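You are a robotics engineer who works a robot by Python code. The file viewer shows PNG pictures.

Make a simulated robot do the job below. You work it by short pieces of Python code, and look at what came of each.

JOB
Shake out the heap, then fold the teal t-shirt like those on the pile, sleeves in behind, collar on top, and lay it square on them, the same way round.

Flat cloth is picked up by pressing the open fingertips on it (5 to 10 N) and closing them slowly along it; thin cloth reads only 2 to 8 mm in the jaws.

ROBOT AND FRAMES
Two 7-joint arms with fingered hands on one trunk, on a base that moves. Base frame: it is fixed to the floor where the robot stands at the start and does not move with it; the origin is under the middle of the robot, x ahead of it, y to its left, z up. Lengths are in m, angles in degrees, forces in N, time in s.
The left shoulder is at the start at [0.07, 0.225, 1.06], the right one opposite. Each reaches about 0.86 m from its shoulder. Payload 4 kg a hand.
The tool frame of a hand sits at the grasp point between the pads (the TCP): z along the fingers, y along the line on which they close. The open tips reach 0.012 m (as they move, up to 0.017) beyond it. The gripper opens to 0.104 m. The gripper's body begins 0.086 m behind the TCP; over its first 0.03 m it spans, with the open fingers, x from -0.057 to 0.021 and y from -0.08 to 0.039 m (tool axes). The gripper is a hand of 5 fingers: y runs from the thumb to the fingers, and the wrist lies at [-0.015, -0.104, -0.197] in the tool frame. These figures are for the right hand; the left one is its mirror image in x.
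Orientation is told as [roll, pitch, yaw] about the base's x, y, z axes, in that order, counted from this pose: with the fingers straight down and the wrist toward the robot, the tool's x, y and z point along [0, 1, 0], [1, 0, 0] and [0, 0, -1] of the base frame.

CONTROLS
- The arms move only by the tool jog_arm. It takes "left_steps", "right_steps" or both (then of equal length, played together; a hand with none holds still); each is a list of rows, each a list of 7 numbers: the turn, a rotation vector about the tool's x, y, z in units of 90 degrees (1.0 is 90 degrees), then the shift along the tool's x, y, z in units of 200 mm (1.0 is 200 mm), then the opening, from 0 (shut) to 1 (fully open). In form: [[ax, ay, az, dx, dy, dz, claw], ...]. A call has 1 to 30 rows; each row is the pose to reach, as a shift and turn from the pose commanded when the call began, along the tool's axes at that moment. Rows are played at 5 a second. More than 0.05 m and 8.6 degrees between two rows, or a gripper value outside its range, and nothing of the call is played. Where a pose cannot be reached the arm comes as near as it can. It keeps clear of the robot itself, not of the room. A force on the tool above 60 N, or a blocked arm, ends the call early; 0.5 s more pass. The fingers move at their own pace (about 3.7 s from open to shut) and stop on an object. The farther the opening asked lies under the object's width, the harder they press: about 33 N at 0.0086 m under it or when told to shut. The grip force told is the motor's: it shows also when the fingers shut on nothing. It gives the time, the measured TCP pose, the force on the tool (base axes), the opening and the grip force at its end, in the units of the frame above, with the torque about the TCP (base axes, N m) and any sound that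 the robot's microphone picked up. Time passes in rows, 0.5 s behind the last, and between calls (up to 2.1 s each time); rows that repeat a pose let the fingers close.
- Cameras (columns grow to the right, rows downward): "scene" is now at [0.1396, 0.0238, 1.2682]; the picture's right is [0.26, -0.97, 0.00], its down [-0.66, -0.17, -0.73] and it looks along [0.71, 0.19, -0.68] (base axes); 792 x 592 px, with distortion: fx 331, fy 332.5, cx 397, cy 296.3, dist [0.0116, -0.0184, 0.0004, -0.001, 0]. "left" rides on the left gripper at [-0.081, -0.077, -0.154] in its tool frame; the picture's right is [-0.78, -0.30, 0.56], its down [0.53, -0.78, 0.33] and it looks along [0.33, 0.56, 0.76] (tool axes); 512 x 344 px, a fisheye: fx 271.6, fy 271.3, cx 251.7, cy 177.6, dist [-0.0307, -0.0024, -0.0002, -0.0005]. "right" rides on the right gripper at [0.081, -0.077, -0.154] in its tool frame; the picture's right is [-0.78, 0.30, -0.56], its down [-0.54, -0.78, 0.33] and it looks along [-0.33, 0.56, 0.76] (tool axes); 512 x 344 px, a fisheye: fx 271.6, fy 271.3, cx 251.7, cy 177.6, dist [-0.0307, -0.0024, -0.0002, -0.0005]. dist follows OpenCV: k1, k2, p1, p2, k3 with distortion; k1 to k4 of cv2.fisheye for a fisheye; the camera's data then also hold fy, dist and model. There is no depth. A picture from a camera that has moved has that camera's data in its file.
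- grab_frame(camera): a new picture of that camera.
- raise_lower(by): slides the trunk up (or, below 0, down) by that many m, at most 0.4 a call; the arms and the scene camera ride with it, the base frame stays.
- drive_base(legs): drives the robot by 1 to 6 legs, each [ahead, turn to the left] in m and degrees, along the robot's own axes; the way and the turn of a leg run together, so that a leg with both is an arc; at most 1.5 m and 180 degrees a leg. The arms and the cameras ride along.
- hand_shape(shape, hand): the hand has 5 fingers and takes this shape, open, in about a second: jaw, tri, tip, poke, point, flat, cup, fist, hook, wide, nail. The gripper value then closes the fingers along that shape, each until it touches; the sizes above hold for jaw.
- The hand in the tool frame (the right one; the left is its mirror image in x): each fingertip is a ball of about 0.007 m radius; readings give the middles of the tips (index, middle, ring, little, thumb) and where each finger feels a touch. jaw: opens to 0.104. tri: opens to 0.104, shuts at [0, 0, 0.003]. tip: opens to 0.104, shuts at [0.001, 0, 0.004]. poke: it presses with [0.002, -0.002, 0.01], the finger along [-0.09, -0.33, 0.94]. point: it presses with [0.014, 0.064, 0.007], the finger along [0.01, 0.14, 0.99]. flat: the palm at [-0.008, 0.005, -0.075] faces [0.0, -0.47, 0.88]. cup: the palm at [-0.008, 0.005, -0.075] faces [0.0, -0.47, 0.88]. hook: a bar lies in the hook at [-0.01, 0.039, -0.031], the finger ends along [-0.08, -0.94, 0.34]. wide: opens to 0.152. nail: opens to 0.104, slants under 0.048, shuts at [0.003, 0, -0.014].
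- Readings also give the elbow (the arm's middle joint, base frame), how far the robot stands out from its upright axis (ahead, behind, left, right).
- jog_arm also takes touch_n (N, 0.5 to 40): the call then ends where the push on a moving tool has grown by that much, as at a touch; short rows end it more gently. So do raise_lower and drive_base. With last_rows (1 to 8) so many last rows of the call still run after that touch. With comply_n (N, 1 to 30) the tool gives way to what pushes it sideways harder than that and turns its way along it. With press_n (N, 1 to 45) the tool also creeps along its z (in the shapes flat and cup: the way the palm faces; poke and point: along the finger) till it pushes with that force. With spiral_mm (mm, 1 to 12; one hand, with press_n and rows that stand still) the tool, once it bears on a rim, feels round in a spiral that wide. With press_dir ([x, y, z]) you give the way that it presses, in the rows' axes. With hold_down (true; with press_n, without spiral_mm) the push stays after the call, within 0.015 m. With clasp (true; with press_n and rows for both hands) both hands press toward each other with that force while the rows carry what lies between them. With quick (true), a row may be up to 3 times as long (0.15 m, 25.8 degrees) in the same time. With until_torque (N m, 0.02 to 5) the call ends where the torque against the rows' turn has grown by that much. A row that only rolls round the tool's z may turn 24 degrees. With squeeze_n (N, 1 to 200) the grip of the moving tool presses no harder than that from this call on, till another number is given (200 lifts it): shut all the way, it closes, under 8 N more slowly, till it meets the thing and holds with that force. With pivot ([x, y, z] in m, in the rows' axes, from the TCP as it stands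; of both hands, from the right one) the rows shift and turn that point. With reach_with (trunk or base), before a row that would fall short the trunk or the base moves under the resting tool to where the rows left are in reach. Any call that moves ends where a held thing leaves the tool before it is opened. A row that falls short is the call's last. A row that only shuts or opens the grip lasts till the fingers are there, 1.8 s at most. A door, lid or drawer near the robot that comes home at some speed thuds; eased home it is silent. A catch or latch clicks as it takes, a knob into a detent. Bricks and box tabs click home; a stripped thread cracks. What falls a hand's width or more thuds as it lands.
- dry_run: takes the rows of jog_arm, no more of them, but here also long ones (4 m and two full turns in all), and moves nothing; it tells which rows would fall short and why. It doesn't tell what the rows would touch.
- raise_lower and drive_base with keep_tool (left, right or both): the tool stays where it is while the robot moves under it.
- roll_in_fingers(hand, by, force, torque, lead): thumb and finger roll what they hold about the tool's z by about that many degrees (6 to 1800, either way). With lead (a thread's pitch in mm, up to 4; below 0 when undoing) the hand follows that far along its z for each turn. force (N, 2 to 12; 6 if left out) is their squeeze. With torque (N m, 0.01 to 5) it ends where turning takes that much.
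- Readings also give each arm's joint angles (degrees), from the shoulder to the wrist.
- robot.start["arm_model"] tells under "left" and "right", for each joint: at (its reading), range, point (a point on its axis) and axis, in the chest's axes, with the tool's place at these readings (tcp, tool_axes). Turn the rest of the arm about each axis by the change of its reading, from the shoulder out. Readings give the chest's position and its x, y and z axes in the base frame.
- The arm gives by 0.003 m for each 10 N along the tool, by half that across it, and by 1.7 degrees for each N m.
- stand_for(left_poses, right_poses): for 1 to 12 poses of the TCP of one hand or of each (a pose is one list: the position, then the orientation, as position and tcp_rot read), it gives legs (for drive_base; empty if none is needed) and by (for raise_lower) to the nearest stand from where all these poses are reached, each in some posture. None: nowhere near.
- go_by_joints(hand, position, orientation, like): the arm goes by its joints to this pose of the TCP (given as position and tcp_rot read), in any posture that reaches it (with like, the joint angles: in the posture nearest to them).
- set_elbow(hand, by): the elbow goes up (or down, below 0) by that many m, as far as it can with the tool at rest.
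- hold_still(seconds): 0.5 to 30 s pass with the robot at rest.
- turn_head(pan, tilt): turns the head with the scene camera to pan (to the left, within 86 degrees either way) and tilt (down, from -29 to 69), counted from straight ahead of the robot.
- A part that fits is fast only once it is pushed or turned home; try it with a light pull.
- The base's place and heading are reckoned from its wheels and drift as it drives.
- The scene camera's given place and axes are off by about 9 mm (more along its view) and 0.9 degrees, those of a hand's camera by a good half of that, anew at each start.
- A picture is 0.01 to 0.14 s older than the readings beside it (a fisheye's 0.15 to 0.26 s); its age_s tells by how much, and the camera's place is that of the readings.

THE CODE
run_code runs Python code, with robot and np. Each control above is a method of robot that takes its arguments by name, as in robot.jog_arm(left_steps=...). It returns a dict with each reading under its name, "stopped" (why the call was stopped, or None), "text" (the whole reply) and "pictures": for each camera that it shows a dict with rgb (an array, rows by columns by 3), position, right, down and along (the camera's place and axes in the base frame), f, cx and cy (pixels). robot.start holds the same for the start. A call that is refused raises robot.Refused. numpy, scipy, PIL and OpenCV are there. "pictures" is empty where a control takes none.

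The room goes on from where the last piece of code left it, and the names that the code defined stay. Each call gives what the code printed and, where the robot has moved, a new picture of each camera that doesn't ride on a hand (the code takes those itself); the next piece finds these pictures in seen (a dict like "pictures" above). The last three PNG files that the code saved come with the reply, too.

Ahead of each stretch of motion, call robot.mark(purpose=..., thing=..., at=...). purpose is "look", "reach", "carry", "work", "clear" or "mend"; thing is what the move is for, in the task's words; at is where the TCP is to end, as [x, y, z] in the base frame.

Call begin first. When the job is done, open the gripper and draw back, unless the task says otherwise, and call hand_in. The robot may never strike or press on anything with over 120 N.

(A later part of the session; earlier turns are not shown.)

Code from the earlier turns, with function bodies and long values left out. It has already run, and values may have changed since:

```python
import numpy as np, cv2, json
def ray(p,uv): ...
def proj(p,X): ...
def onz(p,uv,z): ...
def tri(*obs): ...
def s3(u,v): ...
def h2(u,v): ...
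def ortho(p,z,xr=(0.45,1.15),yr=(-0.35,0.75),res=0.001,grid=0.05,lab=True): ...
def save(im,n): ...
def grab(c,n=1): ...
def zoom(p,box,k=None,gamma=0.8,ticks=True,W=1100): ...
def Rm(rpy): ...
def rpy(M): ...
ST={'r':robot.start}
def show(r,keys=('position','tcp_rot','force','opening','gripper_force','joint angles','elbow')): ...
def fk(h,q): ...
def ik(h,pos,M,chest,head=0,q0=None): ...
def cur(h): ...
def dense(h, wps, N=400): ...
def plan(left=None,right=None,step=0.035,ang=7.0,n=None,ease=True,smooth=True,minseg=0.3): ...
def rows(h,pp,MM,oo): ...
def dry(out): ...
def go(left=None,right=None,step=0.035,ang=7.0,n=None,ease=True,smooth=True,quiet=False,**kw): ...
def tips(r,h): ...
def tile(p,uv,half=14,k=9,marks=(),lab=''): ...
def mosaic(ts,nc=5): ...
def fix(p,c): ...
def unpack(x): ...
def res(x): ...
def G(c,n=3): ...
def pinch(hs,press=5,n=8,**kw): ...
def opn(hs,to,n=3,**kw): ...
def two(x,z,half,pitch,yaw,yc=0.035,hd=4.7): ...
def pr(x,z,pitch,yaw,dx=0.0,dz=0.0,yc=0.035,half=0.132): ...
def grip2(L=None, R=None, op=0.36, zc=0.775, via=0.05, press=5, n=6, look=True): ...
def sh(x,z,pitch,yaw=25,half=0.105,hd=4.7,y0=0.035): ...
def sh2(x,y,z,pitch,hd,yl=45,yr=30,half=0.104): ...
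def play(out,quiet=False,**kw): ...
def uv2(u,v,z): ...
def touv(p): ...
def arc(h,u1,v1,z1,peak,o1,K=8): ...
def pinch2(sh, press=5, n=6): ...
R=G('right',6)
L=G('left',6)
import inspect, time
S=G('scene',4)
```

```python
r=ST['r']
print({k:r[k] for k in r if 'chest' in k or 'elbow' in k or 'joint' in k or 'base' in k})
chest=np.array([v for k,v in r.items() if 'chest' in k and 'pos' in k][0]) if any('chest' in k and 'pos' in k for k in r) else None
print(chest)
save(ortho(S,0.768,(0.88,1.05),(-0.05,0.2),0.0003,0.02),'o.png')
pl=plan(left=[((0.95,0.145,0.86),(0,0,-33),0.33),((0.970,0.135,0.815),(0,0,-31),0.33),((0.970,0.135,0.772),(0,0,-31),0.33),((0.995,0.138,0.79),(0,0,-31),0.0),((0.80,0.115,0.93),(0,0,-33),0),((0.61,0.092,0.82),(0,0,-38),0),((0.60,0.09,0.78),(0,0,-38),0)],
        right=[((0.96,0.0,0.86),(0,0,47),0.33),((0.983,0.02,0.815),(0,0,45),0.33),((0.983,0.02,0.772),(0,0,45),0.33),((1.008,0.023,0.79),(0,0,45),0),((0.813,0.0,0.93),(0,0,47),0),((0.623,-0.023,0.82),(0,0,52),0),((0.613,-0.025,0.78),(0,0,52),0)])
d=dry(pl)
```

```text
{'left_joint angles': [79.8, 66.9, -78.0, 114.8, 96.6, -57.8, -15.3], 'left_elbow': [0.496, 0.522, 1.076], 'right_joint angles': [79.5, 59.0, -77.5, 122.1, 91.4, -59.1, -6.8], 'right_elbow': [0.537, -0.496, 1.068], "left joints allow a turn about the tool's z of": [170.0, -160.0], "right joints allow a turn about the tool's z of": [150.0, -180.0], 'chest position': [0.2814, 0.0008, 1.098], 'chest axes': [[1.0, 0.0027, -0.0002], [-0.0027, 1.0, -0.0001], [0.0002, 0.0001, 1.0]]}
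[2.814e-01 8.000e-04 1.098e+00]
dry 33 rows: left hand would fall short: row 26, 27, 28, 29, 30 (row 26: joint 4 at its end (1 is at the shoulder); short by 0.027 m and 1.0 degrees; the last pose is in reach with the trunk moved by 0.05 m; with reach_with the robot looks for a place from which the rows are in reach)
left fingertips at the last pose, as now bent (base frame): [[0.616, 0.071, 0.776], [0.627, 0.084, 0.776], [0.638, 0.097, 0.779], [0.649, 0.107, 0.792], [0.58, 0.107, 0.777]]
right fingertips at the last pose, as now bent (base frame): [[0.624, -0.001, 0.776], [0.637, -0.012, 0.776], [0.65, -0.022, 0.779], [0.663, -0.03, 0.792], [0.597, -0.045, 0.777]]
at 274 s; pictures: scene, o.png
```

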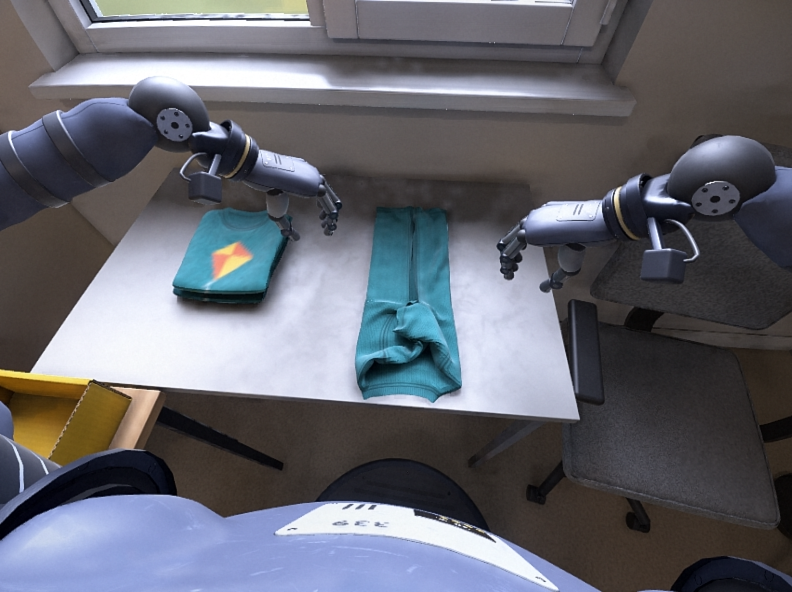

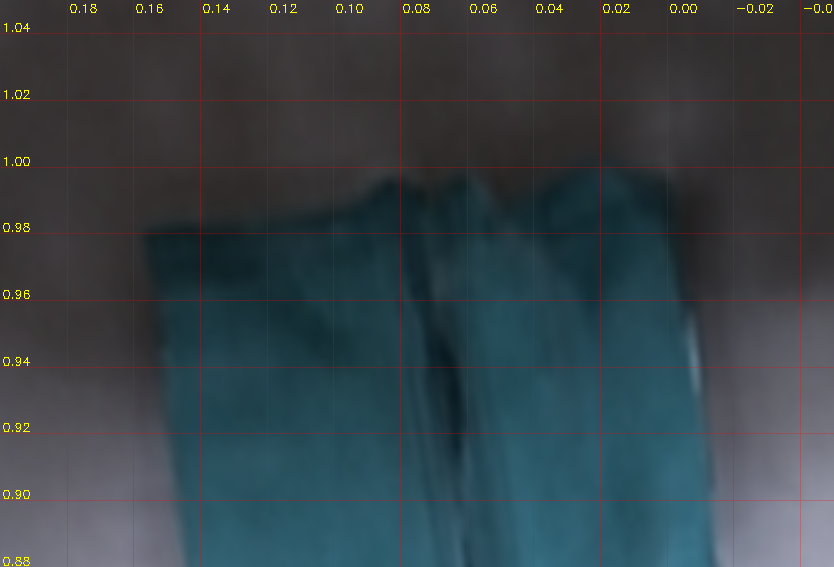

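```python
robot.mark(purpose='reach',thing='hem corners of the teal t-shirt',at=[0.97,0.135,0.775])
pl=plan(left=[((0.90,0.16,0.875),(0,0,-40),0.33),((0.966,0.135,0.825),(0,0,-31),0.33)],
        right=[((0.89,-0.03,0.875),(0,0,53),0.33),((0.979,0.02,0.825),(0,0,45),0.33)])
d=dry(pl)
if 'every row' in d['text']:
    r=play(pl)
    print(r['text'])
    L=G('left',3); R=G('right',3); S=G('scene',3)
    save(np.hstack([zoom(L,(0,0,512,344),2,0.7),zoom(R,(0,0,512,344),2,0.7)]),'h.png')
    save(np.hstack([ortho(L,0.768,(0.88,1.05),(-0.05,0.2),0.0004,0.02),ortho(R,0.768,(0.88,1.05),(-0.05,0.2),0.0004,0.02)]),'o.png')
```

```text
dry 12 rows: every row is in reach
left fingertips at the last pose, as now bent (base frame): [[0.985, 0.118, 0.821], [0.993, 0.132, 0.821], [1.003, 0.146, 0.824], [1.012, 0.158, 0.837], [0.944, 0.149, 0.822]]
right fingertips at the last pose, as now bent (base frame): [[0.993, 0.041, 0.821], [1.004, 0.029, 0.821], [1.016, 0.017, 0.824], [1.028, 0.008, 0.837], [0.961, 0.001, 0.822]]
t 277.9 stopped: None base [0.2787, -0.0002, 0.3] chest [0.2814, 0.0007, 1.1]
  left position=[0.9664, 0.1355, 0.8247] tcp_rot=[0.1, 0.3, -31.1] force=[1.5, -0.3, -1.4] opening=0.0326 gripper_force=0.1 joint angles=[78.8, 32.0, -84.8, 72.2, 74.2, -50.2, 11.5] elbow=[0.635, 0.385, 1.045]
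  right position=[0.9791, 0.019, 0.8251] tcp_rot=[-0.1, -0.2, 45.1] force=[1.5, -0.6, 1.4] opening=0.0344 gripper_force=0.1 joint angles=[78.7, 10.1, -82.3, 53.2, 79.4, -50.6, -3.0] elbow=[0.674, -0.262, 1.038]
time: 277.9
left_position: [0.9664, 0.1355, 0.8247]
left_tcp_rot: [0.1, 0.3, -31.1]
left_force: [1.5, -0.3, -1.4]
left_ft_torque: [-0.06, 0.23, -0.13]
left_opening: 0.0326
left_gripper_force: 0.1
left_shape: jaw
left_fingertips: [[-0.0065, 0.0244, 0.0036], [0.0103, 0.0244, 0.004], [0.0277, 0.0255, 0.0016], [0.0433, 0.0271, -0.0122], [0.0003, -0.0253, 0.0029]]
left_joint angles: [78.8, 32.0, -84.8, 72.2, 74.2, -50.2, 11.5]
left_elbow: [0.635, 0.385, 1.045]
right_position: [0.9791, 0.019, 0.8251]
right_tcp_rot: [-0.1, -0.2, 45.1]
right_force: [1.5, -0.6, 1.4]
right_ft_torque: [0.06, 0.15, 0.07]
right_opening: 0.0344
right_gripper_force: 0.1
right_shape: jaw
right_fingertips: [[0.006, 0.0245, 0.0038], [-0.0106, 0.0235, 0.0039], [-0.0278, 0.0248, -0.0002], [-0.0427, 0.026, -0.0125], [0.0004, -0.0251, 0.0025]]
right_joint angles: [78.7, 10.1, -82.3, 53.2, 79.4, -50.6, -3.0]
right_elbow: [0.674, -0.262, 1.038]
left joints allow a turn about the tool's z of: [60.0, -120.0]
right joints allow a turn about the tool's z of: [90.0, -30.0]
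trunk travel left (down, up): [-0.594, 0.346]
robot x, y, heading: [0.2787, -0.0002, 0.3]
stands out: [0.77, 0.27, 0.45, 0.34]
chest position: [0.2814, 0.0007, 1.1]
chest axes: [[1.0, 0.0027, -0.0002], [-0.0027, 1.0, 0.0], [0.0002, 0.0, 1.0]]
head pan, tilt: [9.9, 56.0]
at 278 s; pictures: scene, o.png
```

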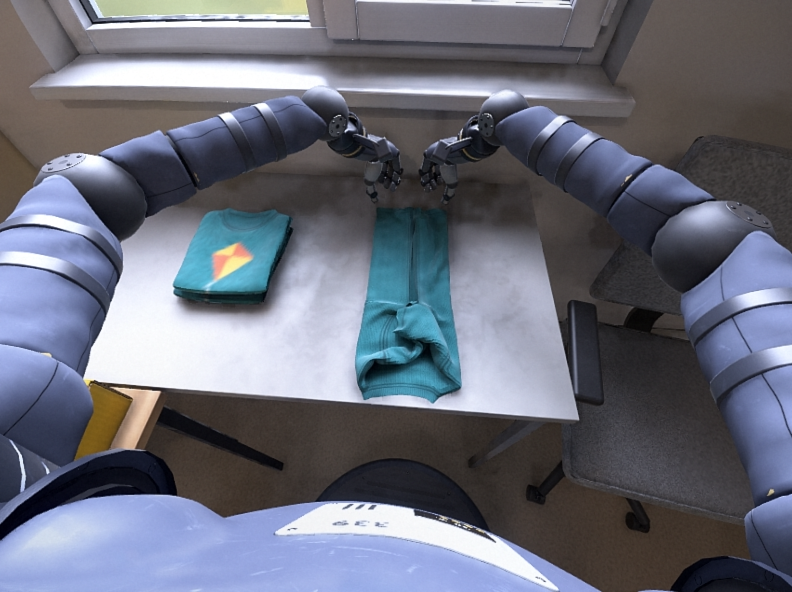

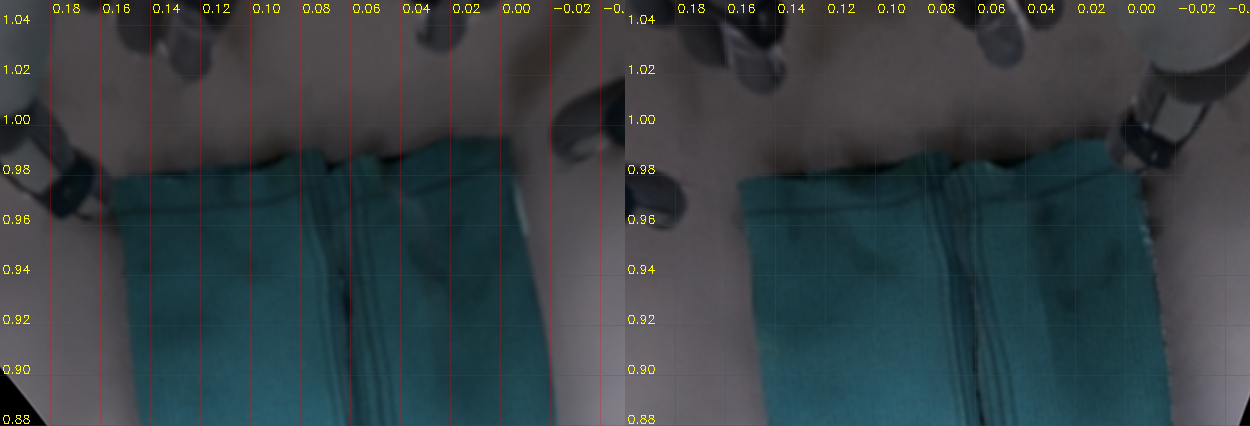

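```python
go(left=[((0.968,0.128,0.790),(0,0,-29),0.33)],right=[((0.981,0.023,0.790),(0,0,43),0.33)],quiet=True)
r=go(left=[((0.968,0.128,0.765),None,0.33)],right=[((0.981,0.023,0.765),None,0.33)],step=0.006,ease=False,touch_n=6,quiet=True)
r=robot.jog_arm(left_steps=[[0,0,0,0,0,0,0.33]]*2,right_steps=[[0,0,0,0,0,0,0.33]]*2,press_n=6); show(r)
ok=all(0.770<r[h+'_position'][2]<0.779 for h in ('left','right'))
print(ok)
if ok:
    r=pinch(['left','right'],5,n=6)
L=G('left',3); R=G('right',3)
save(np.hstack([zoom(L,(100,60,400,300),3,0.7),zoom(R,(112,60,412,300),3,0.7)]),'h.png')
```

```text
t 281.4 stopped: None base [0.2787, -0.0002, 0.3] chest [0.2803, 0.0007, 1.1001]
  left position=[0.9678, 0.128, 0.7739] tcp_rot=[0.1, -0.3, -29.1] force=[1.3, -0.8, 5.0] opening=0.0342 gripper_force=0.0 joint angles=[73.7, 29.7, -85.4, 69.2, 68.9, -45.4, 14.9] elbow=[0.635, 0.373, 1.019]
  right position=[0.9804, 0.023, 0.773] tcp_rot=[0.1, 0.2, 42.7] force=[0.5, 0.4, 5.7] opening=0.0344 gripper_force=0.0 joint angles=[74.0, 7.1, -82.6, 47.7, 76.5, -46.5, -2.8] elbow=[0.67, -0.244, 1.012]
True
t 284.7 stopped: None base [0.2788, -0.0002, 0.2] chest [0.2801, 0.0006, 1.1001]
  left position=[0.9677, 0.1269, 0.7719] tcp_rot=[0.0, -0.6, -29.1] force=[-0.2, -1.8, 4.3] opening=0.0038 gripper_force=33.3 joint angles=[73.4, 29.7, -85.2, 69.3, 68.6, -44.9, 15.0] elbow=[0.635, 0.373, 1.017]
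  right position=[0.9816, 0.0216, 0.7719] tcp_rot=[0.1, -0.1, 42.6] force=[2.7, -1.7, 5.4] opening=0.0042 gripper_force=33.4 joint angles=[73.8, 7.2, -82.4, 47.6, 76.5, -46.1, -3.1] elbow=[0.669, -0.245, 1.011]
  right_touch [[0.0096, 0.0119, 0.0116], None, None, None, None]
at 285 s; pictures: scene, h.png
```

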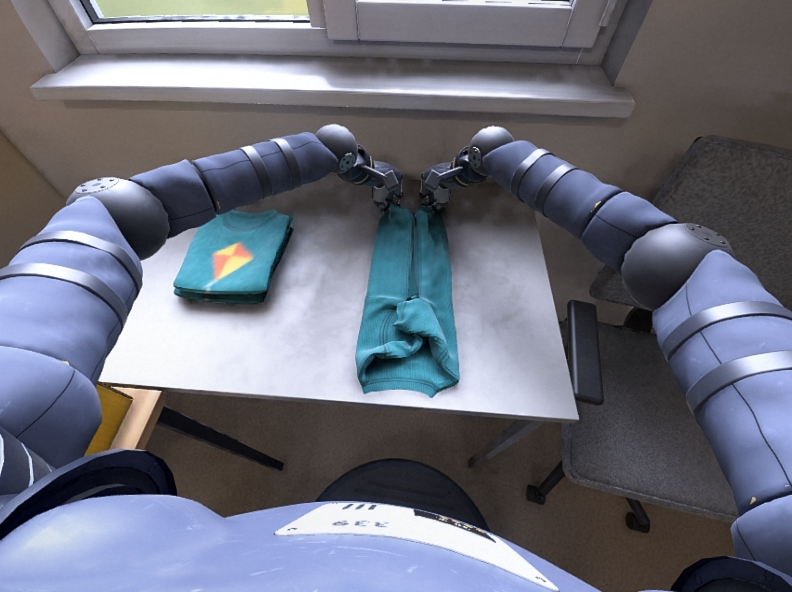

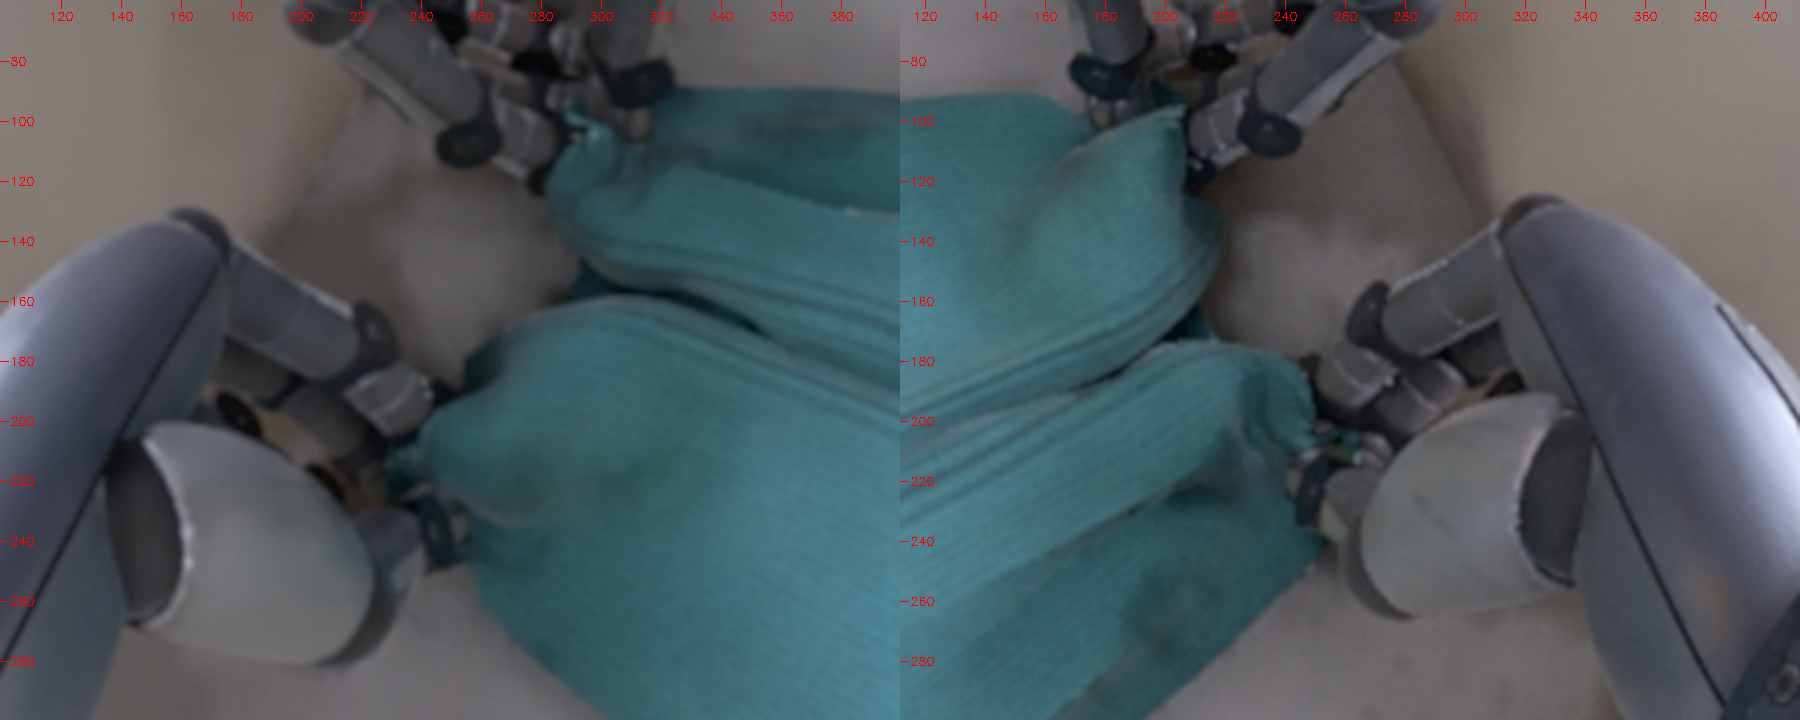

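```python
robot.mark(purpose='work',thing='fold the teal t-shirt in half, hem to the shoulders',at=[0.62,0.088,0.79])
def pair(x,z,half=0.056,yaw=36,pitch=0,op=0,y0=0.0745,x0=0.9745,hd=7.0):
    yc=y0+(x-x0)*np.tan(np.radians(hd)); c=np.array([x,yc,z]); e=np.array([-np.sin(np.radians(hd)),np.cos(np.radians(hd)),0])
    return (c+e*half,(0,pitch,hd-yaw),op),(c-e*half,(0,pitch,hd+yaw),op)
W=[pair(0.990,0.785,0.054),pair(0.982,0.825,0.055),pair(0.94,0.865,0.056),pair(0.895,0.875,0.056)]
pl=plan(left=[w[0] for w in W],right=[w[1] for w in W],step=0.02)
d=dry(pl)
if 'every row' in d['text']:
    r=play(pl)
    L=G('left',3); R=G('right',3); S=G('scene',3)
    save(np.hstack([zoom(L,(0,0,512,344),2,0.7),zoom(R,(0,0,512,344),2,0.7)]),'h.png')
    save(zoom(S,(300,100,520,420),4,0.8),'s.png')
```

```text
dry 11 rows: every row is in reach
left fingertips at the last pose, as now bent (base frame): [[0.893, 0.11, 0.867], [0.902, 0.126, 0.867], [0.906, 0.143, 0.871], [0.915, 0.155, 0.883], [0.89, 0.122, 0.872]]
right fingertips at the last pose, as now bent (base frame): [[0.904, 0.023, 0.868], [0.915, 0.008, 0.869], [0.924, -0.007, 0.871], [0.935, -0.016, 0.884], [0.905, 0.012, 0.874]]
t 287.8 stopped: None base [0.2787, -0.0002, 0.3] chest [0.2813, 0.0007, 1.1003]
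  left position=[0.889, 0.1212, 0.8714] tcp_rot=[0.2, 0.6, -29.0] force=[2.3, 0.1, -1.4] opening=0.0006 gripper_force=32.6 joint angles=[81.2, 40.4, -83.1, 95.9, 65.8, -59.5, 30.3] elbow=[0.612, 0.425, 1.062]
  right position=[0.9012, 0.0101, 0.8722] tcp_rot=[0.1, 0.0, 43.2] force=[2.0, 1.5, 0.7] opening=0.0028 gripper_force=32.9 joint angles=[81.5, 22.3, -82.7, 82.5, 70.1, -57.6, 19.6] elbow=[0.662, -0.33, 1.056]
at 290 s; pictures: scene, s.png
```

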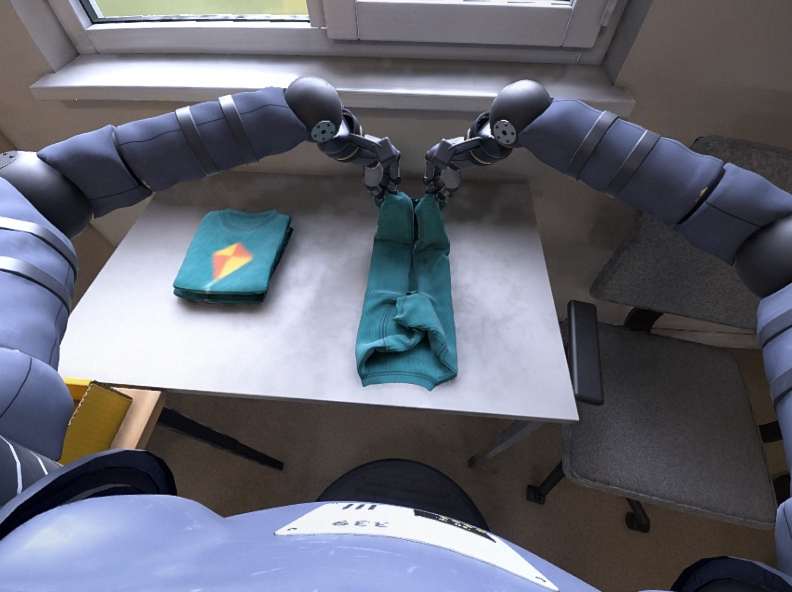

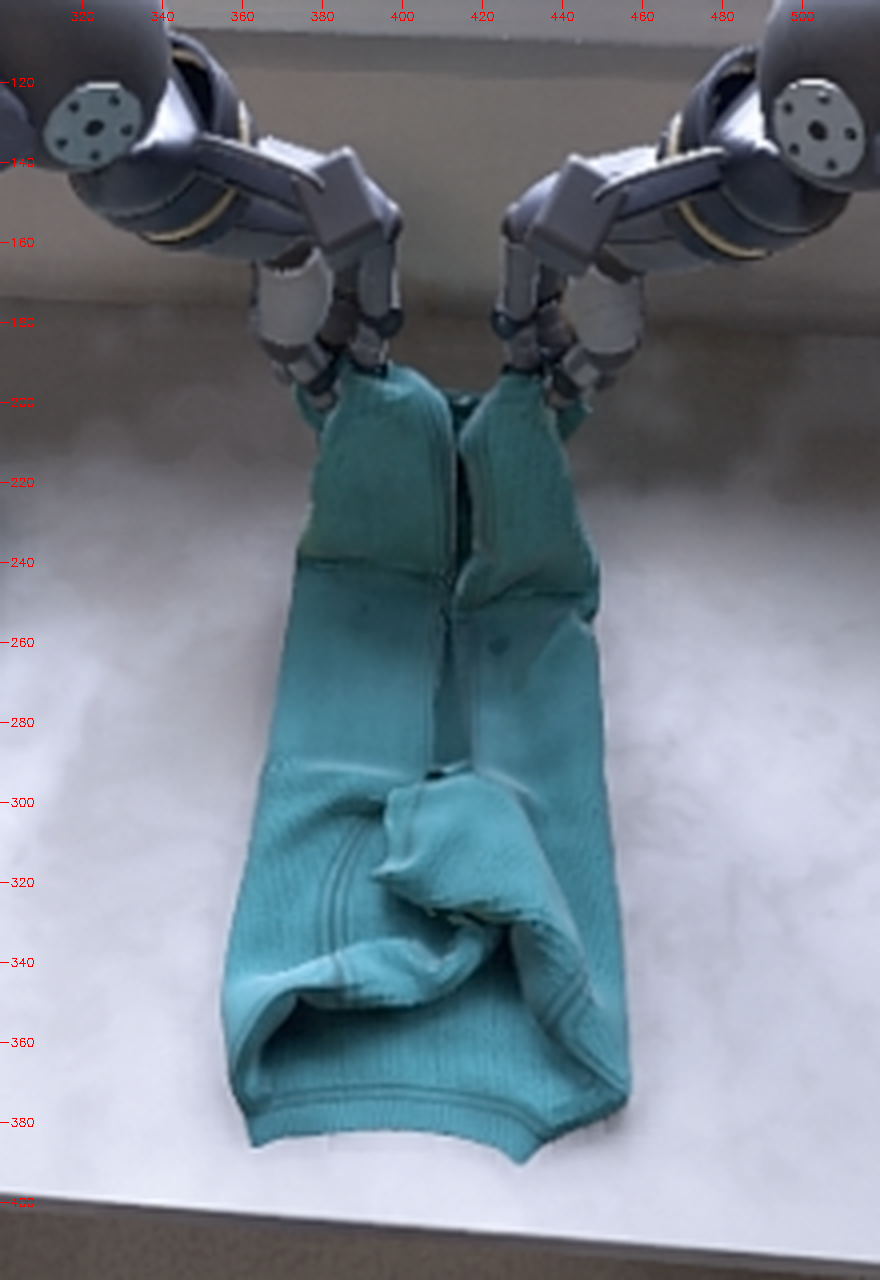

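```python
r=robot.raise_lower(by=0.075); show(r)
W=[pair(0.80,0.945,0.056,38),pair(0.715,0.905,0.057,42),pair(0.67,0.86,0.058,45)]
pl=plan(left=[w[0] for w in W],right=[w[1] for w in W],step=0.025)
d=dry(pl)
if 'every row' in d['text']:
    r=play(pl)
    L=G('left',3); R=G('right',3); S=G('scene',3)
    save(zoom(S,(280,180,540,440),4,0.8),'s.png')
    save(np.hstack([zoom(L,(0,0,512,344),2,0.7),zoom(R,(0,0,512,344),2,0.7)]),'h.png')
```

```text
t 293.7 stopped: None base [0.2787, -0.0002, 0.3] chest [0.2819, 0.0009, 1.1742]
  left position=[0.8893, 0.1212, 0.9447] tcp_rot=[0.1, 0.7, -29.0] force=[-0.3, -0.5, -1.4] opening=0.0006 gripper_force=33.3 joint angles=[82.0, 40.4, -84.3, 95.8, 66.3, -58.9, 30.6] elbow=[0.612, 0.426, 1.14]
  right position=[0.9019, 0.0102, 0.9461] tcp_rot=[-0.2, 0.4, 43.2] force=[1.5, 0.9, 0.2] opening=0.0018 gripper_force=32.9 joint angles=[82.1, 22.0, -83.4, 82.2, 70.5, -57.7, 19.7] elbow=[0.663, -0.329, 1.134]
dry 13 rows: every row is in reach
left fingertips at the last pose, as now bent (base frame): [[0.665, 0.081, 0.857], [0.677, 0.098, 0.857], [0.681, 0.114, 0.861], [0.692, 0.125, 0.873], [0.665, 0.094, 0.862]]
right fingertips at the last pose, as now bent (base frame): [[0.676, -0.007, 0.856], [0.69, -0.02, 0.858], [0.701, -0.034, 0.86], [0.713, -0.041, 0.873], [0.681, -0.016, 0.863]]
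t 297.1 stopped: None base [0.2787, -0.0002, 0.3] chest [0.2814, 0.0008, 1.1743]
  left position=[0.6625, 0.0933, 0.8609] tcp_rot=[-0.1, 0.0, -37.8] force=[2.0, -0.5, 0.8] opening=0.0006 gripper_force=33.1 joint angles=[65.7, 52.5, -91.8, 137.2, 34.5, -63.2, 55.9] elbow=[0.547, 0.476, 1.085]
  right position=[0.6766, -0.0203, 0.8615] tcp_rot=[0.3, -0.3, 52.1] force=[3.6, 1.4, 0.9] opening=0.0016 gripper_force=33.3 joint angles=[68.6, 40.5, -91.9, 128.2, 42.7, -58.7, 44.1] elbow=[0.598, -0.422, 1.078]
at 299 s; pictures: scene, s.png
```

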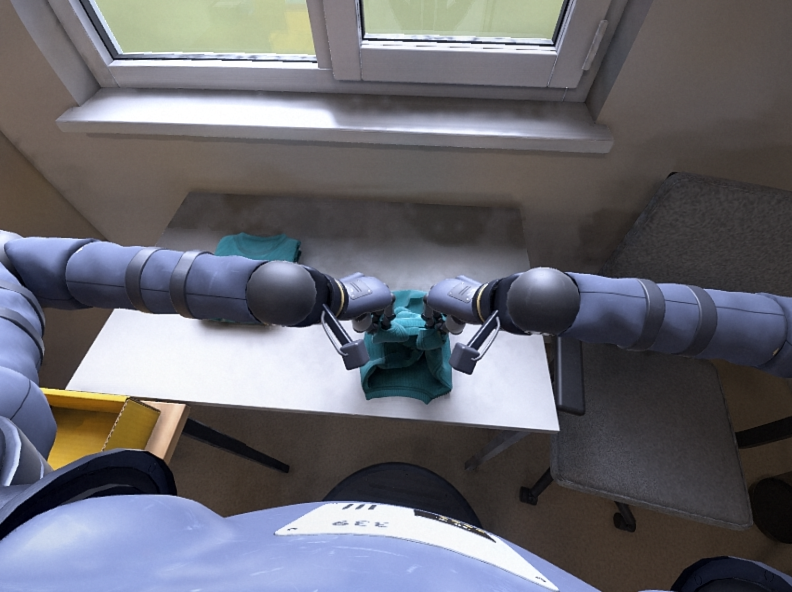

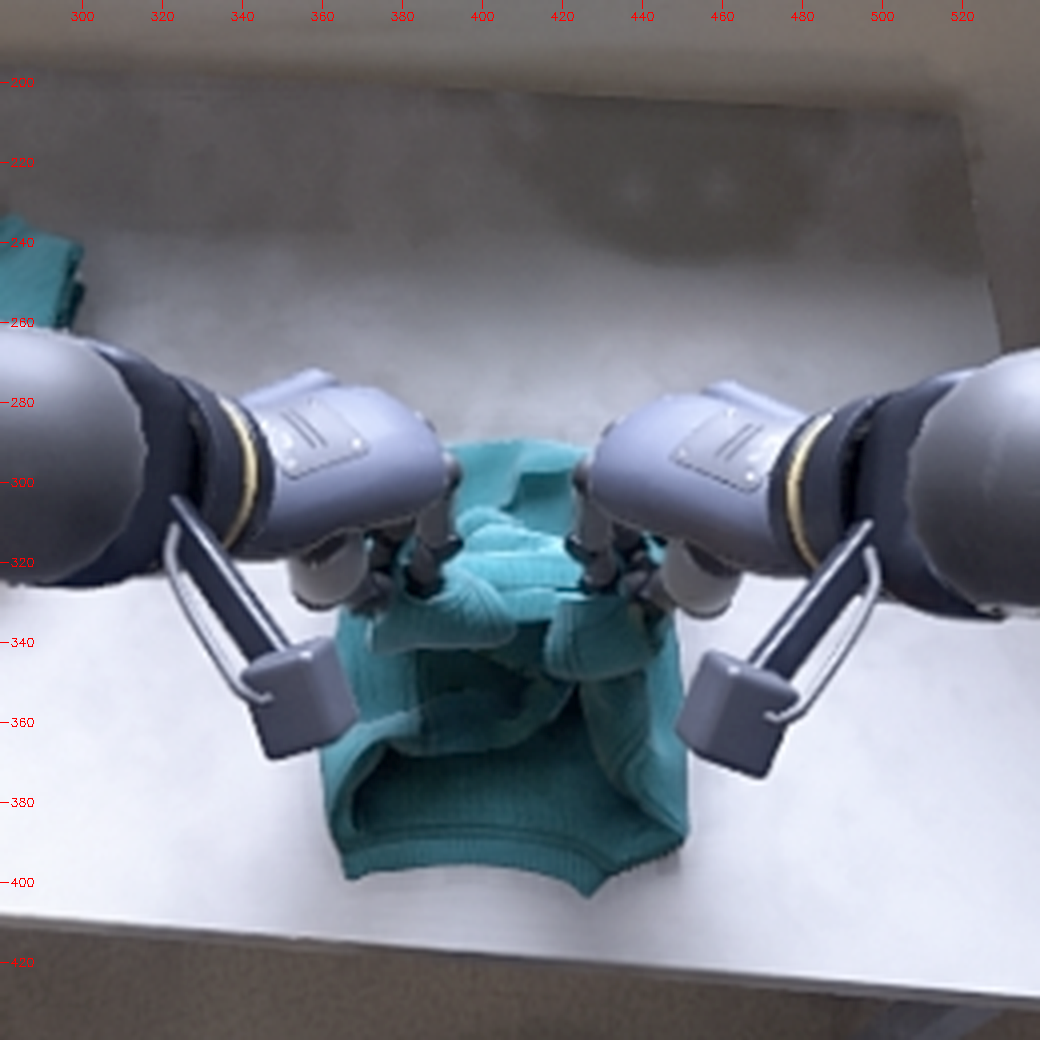

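```python
save(np.hstack([zoom(L,(0,0,512,344),2,0.7),zoom(R,(0,0,512,344),2,0.7)]),'h.png')
for n,uv in dict(tipL=(366,399.5),tipR=(426.5,403.5),shR=(451,389),shL=(363,385),mid=(396,395.5),fold=(408,289.5)).items():
    print(n,np.round(onz(S,uv,0.767),3),np.round(onz(S,uv,0.785),3))
```

```text
tipL [0.571 0.095 0.767] [0.566 0.092 0.785]
tipR [ 0.582 -0.013  0.767] [ 0.577 -0.012  0.785]
shR [ 0.616 -0.053  0.767] [ 0.609 -0.052  0.785]
shL [0.596 0.106 0.767] [0.59  0.103 0.785]
mid [0.587 0.043 0.767] [0.582 0.042 0.785]
fold [0.819 0.057 0.767] [0.807 0.055 0.785]
at 299 s; pictures: none, as the robot has not moved
```

View /tmp/h.png

```text
The path /tmp/h.png does not exist. Please provide a valid path.
```

```python
save(zoom(L,(0,0,512,344),2,0.7),'l.png'); save(zoom(R,(0,0,512,344),2,0.7),'r.png')
```

```text
at 299 s; pictures: l.png, r.png
```

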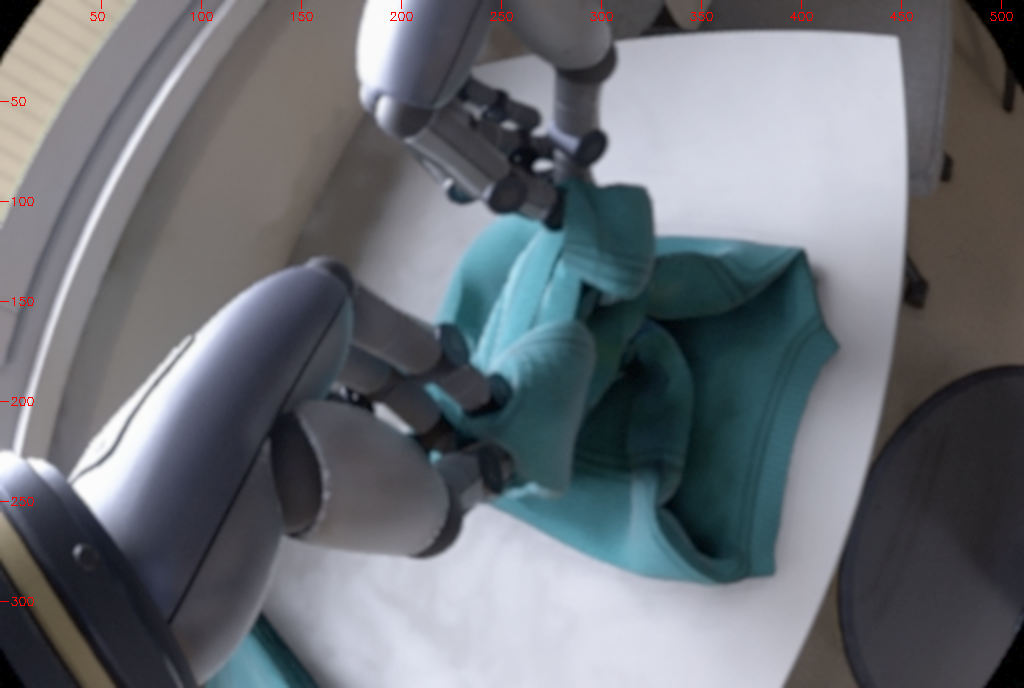

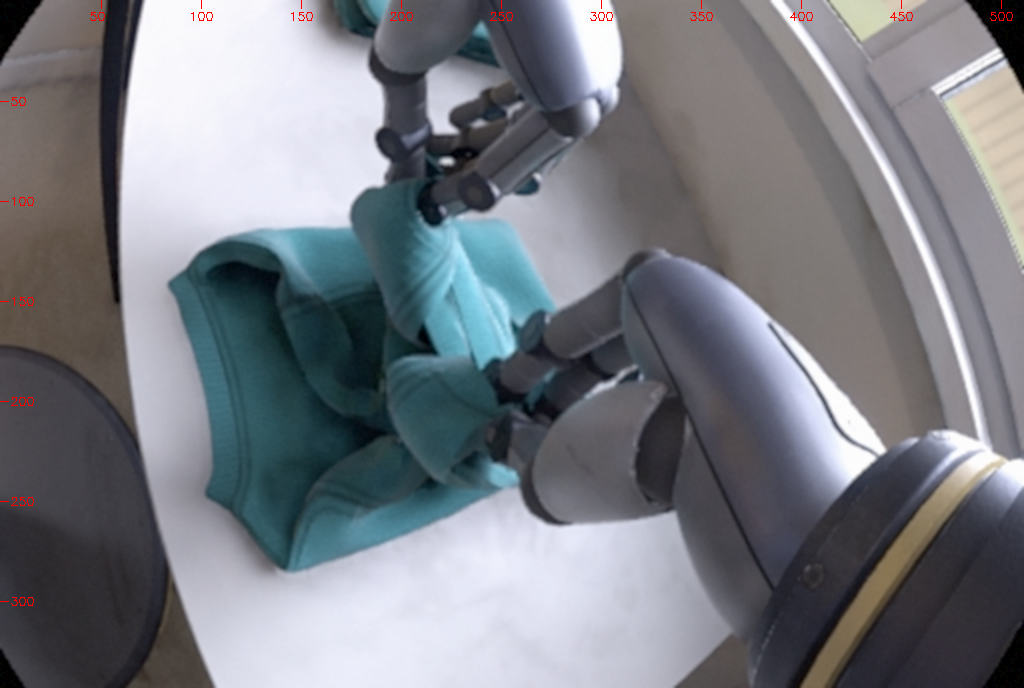

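```python
print('tipR',tri((L,(418,173)),(R,(103,247)),(S,(426.5,403.5))))
print('tipL',tri((L,(386,287)),(R,(84,142)),(S,(366,399.5))))
print('shR',tri((L,(402,125)),(R,(143,285)),(S,(451,389))))
print('curlL',tri((L,(297,175)),(R,(200,166)),(S,(408,338))))
print('curlR',tri((L,(322,146)),(R,(195,182)),(S,(418,347))))
for z in (0.765,0.775,0.785):
    print(z,'foldL',np.round(onz(R,(253,111),z),3),'fold mid R',np.round(onz(R,(270,143),z),3),'foldR',np.round(onz(L,(248,108),z),3),'fold mid L',np.round(onz(L,(222,150),z),3),'S',np.round(onz(S,(408,289.5),z),3))
save(np.hstack([ortho(L,0.775,(0.54,0.88),(-0.1,0.18),0.0005,0.02),ortho(R,0.775,(0.54,0.88),(-0.1,0.18),0.0005,0.02),ortho(S,0.775,(0.54,0.88),(-0.1,0.18),0.0005,0.02)]),'o.png')
```

```text
tipR (array([ 0.5837, -0.0128,  0.7612]), array([0.0008, 0.0009, 0.0002]))
tipL (array([0.5729, 0.0956, 0.7579]), array([0.0002, 0.0008, 0.0009]))
shR (array([ 0.6126, -0.0527,  0.772 ]), array([0.0007, 0.0005, 0.0011]))
curlL (array([0.6723, 0.0381, 0.8226]), array([0.0015, 0.0024, 0.0038]))
curlR (array([0.6494, 0.0166, 0.8459]), array([0.0026, 0.0016, 0.0014]))
0.765 foldL [0.799 0.143 0.765] fold mid R [0.813 0.092 0.765] foldR [ 0.825 -0.041  0.765] fold mid L [0.834 0.028 0.765] S [0.82  0.057 0.765]
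0.775 foldL [0.79  0.136 0.775] fold mid R [0.804 0.087 0.775] foldR [ 0.814 -0.037  0.775] fold mid L [0.823 0.03  0.775] S [0.813 0.056 0.775]
0.785 foldL [0.781 0.129 0.785] fold mid R [0.794 0.082 0.785] foldR [ 0.803 -0.032  0.785] fold mid L [0.811 0.032 0.785] S [0.807 0.055 0.785]
at 299 s; pictures: o.png
```

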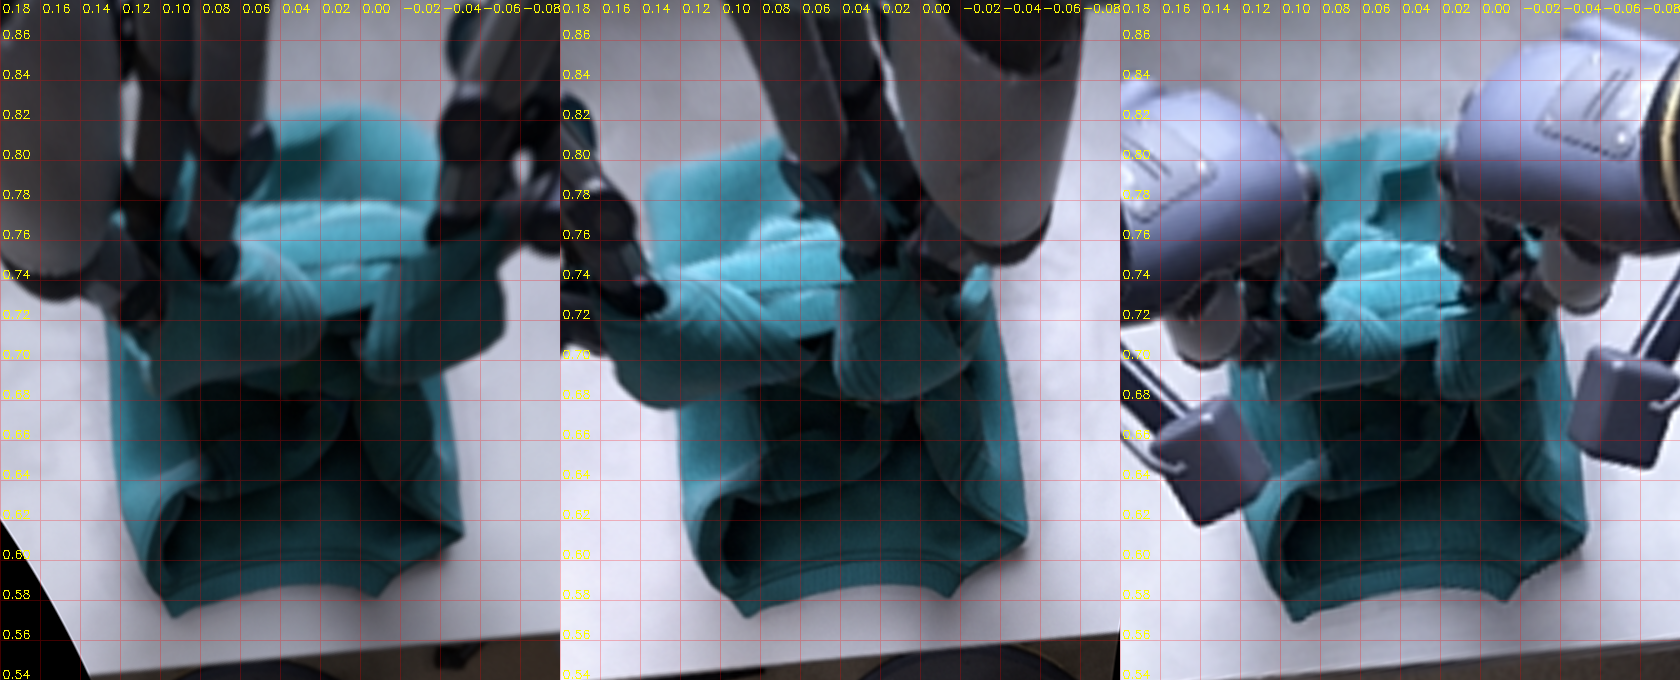

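```python
pl=plan(left=[((0.630,0.092,0.825),(0,0,-40),0),((0.616,0.091,0.797),(0,0,-41),0)],
        right=[((0.644,-0.025,0.825),(0,0,50),0),((0.632,-0.027,0.797),(0,0,48),0)],step=0.018)
d=dry(pl)
if 'every row' in d['text']:
    r=play(pl)
    L=G('left',3); R=G('right',3); S=G('scene',3)
    save(zoom(L,(100,40,450,320),3,0.7),'l.png'); save(zoom(R,(62,40,412,320),3,0.7),'r.png')
    save(zoom(S,(280,220,540,440),4,0.8),'s.png')
```

```text
dry 6 rows: every row is in reach
left fingertips at the last pose, as now bent (base frame): [[0.618, 0.079, 0.792], [0.631, 0.095, 0.793], [0.636, 0.11, 0.797], [0.648, 0.12, 0.809], [0.618, 0.092, 0.797]]
right fingertips at the last pose, as now bent (base frame): [[0.632, -0.014, 0.792], [0.646, -0.028, 0.793], [0.654, -0.043, 0.796], [0.666, -0.051, 0.809], [0.637, -0.022, 0.799]]
t 303.3 stopped: None base [0.2787, -0.0002, 0.3] chest [0.2814, 0.0007, 1.1755]
  left position=[0.6167, 0.0909, 0.7966] tcp_rot=[0.2, -0.2, -40.9] force=[1.0, 0.9, 1.0] opening=0.0006 gripper_force=32.8 joint angles=[54.5, 52.4, -98.0, 136.9, 17.0, -59.7, 58.4] elbow=[0.525, 0.476, 1.047]
  right position=[0.6315, -0.0271, 0.7969] tcp_rot=[0.0, 0.0, 47.8] force=[2.4, 1.3, 1.2] opening=0.0012 gripper_force=32.7 joint angles=[56.0, 40.6, -95.7, 130.3, 23.5, -61.4, 52.9] elbow=[0.57, -0.423, 1.027]
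at 303 s; pictures: scene, l.png, r.png, s.png
```

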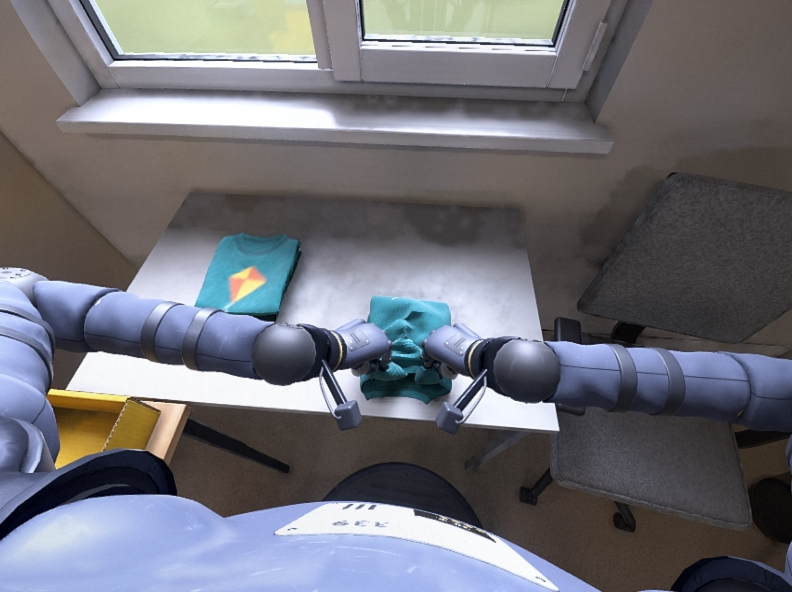

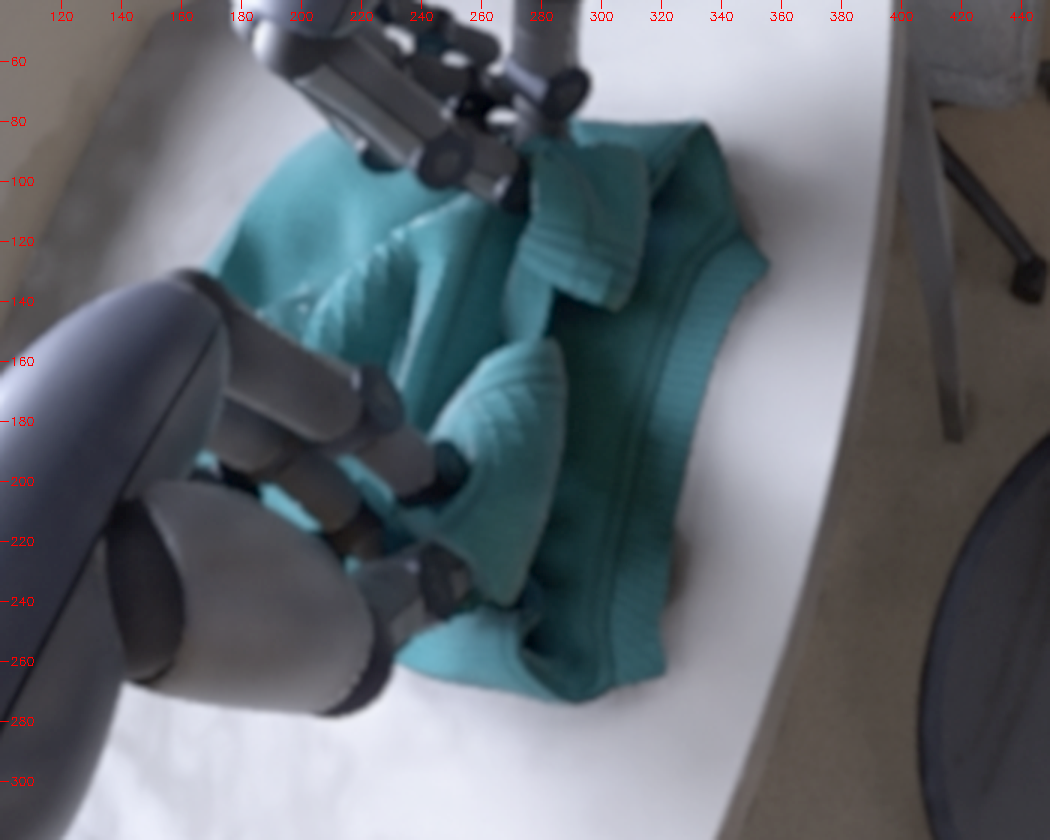

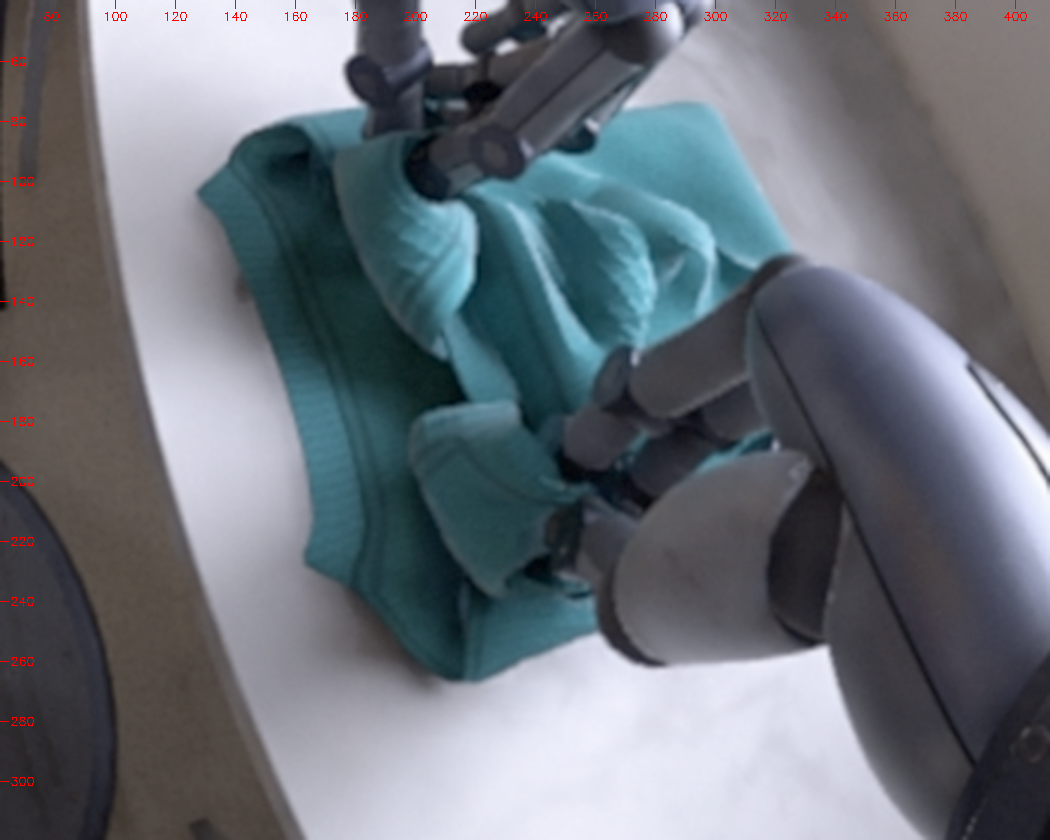

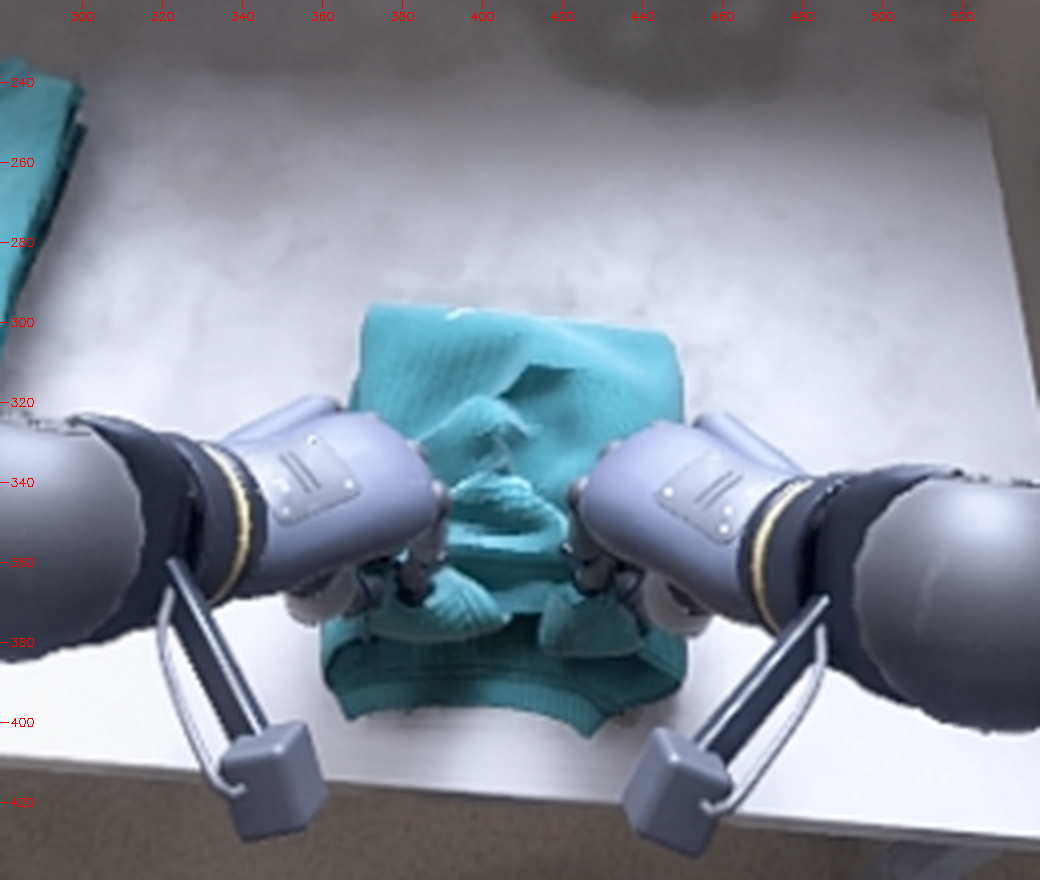

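```python
pl=plan(left=[((0.608,0.091,0.792),None,0)],right=[((0.623,-0.029,0.792),None,0)],n=2,ease=False)
p2=dict(pl)
for h,p1 in (('left',(0.594,0.101,0.792)),('right',(0.610,-0.041,0.792))):
    pp,MM,oo=pl[h]; n=6
    t=np.arange(1,n+1)/n
    p2[h]=(np.vstack([pp,pp[-1]+(np.array(p1)-pp[-1])*t[:,None]]),np.concatenate([MM,[MM[-1]]*n]),np.r_[oo,0.36*t])
d=dry(p2)
if 'every row' in d['text']:
    r=play(p2)
    L=G('left',3); R=G('right',3); S=G('scene',3)
    save(zoom(L,(100,40,450,320),3,0.7),'l.png'); save(zoom(R,(62,40,412,320),3,0.7),'r.png')
    save(zoom(S,(280,220,540,440),4,0.8),'s.png')
```

```text
dry 8 rows: every row is in reach
left fingertips at the last pose, as now bent (base frame): [[0.595, 0.089, 0.788], [0.608, 0.105, 0.788], [0.614, 0.121, 0.792], [0.625, 0.131, 0.804], [0.596, 0.102, 0.793]]
right fingertips at the last pose, as now bent (base frame): [[0.611, -0.028, 0.788], [0.625, -0.042, 0.788], [0.633, -0.057, 0.791], [0.645, -0.065, 0.804], [0.615, -0.036, 0.795]]
t 305.4 stopped: None base [0.2787, -0.0002, 0.3] chest [0.2814, 0.0007, 1.1748]
  left position=[0.5936, 0.1007, 0.7919] tcp_rot=[0.1, -0.2, -40.9] force=[1.2, -1.0, -0.6] opening=0.0366 gripper_force=0.0 joint angles=[52.5, 55.0, -100.4, 139.9, 12.1, -59.8, 60.2] elbow=[0.511, 0.486, 1.047]
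  right position=[0.6102, -0.041, 0.7917] tcp_rot=[0.0, 0.1, 47.8] force=[1.5, 2.3, 0.3] opening=0.0358 gripper_force=0.1 joint angles=[54.4, 43.6, -97.7, 133.7, 19.5, -61.6, 54.5] elbow=[0.556, -0.437, 1.025]
at 307 s; pictures: scene, l.png, r.png, s.png
```

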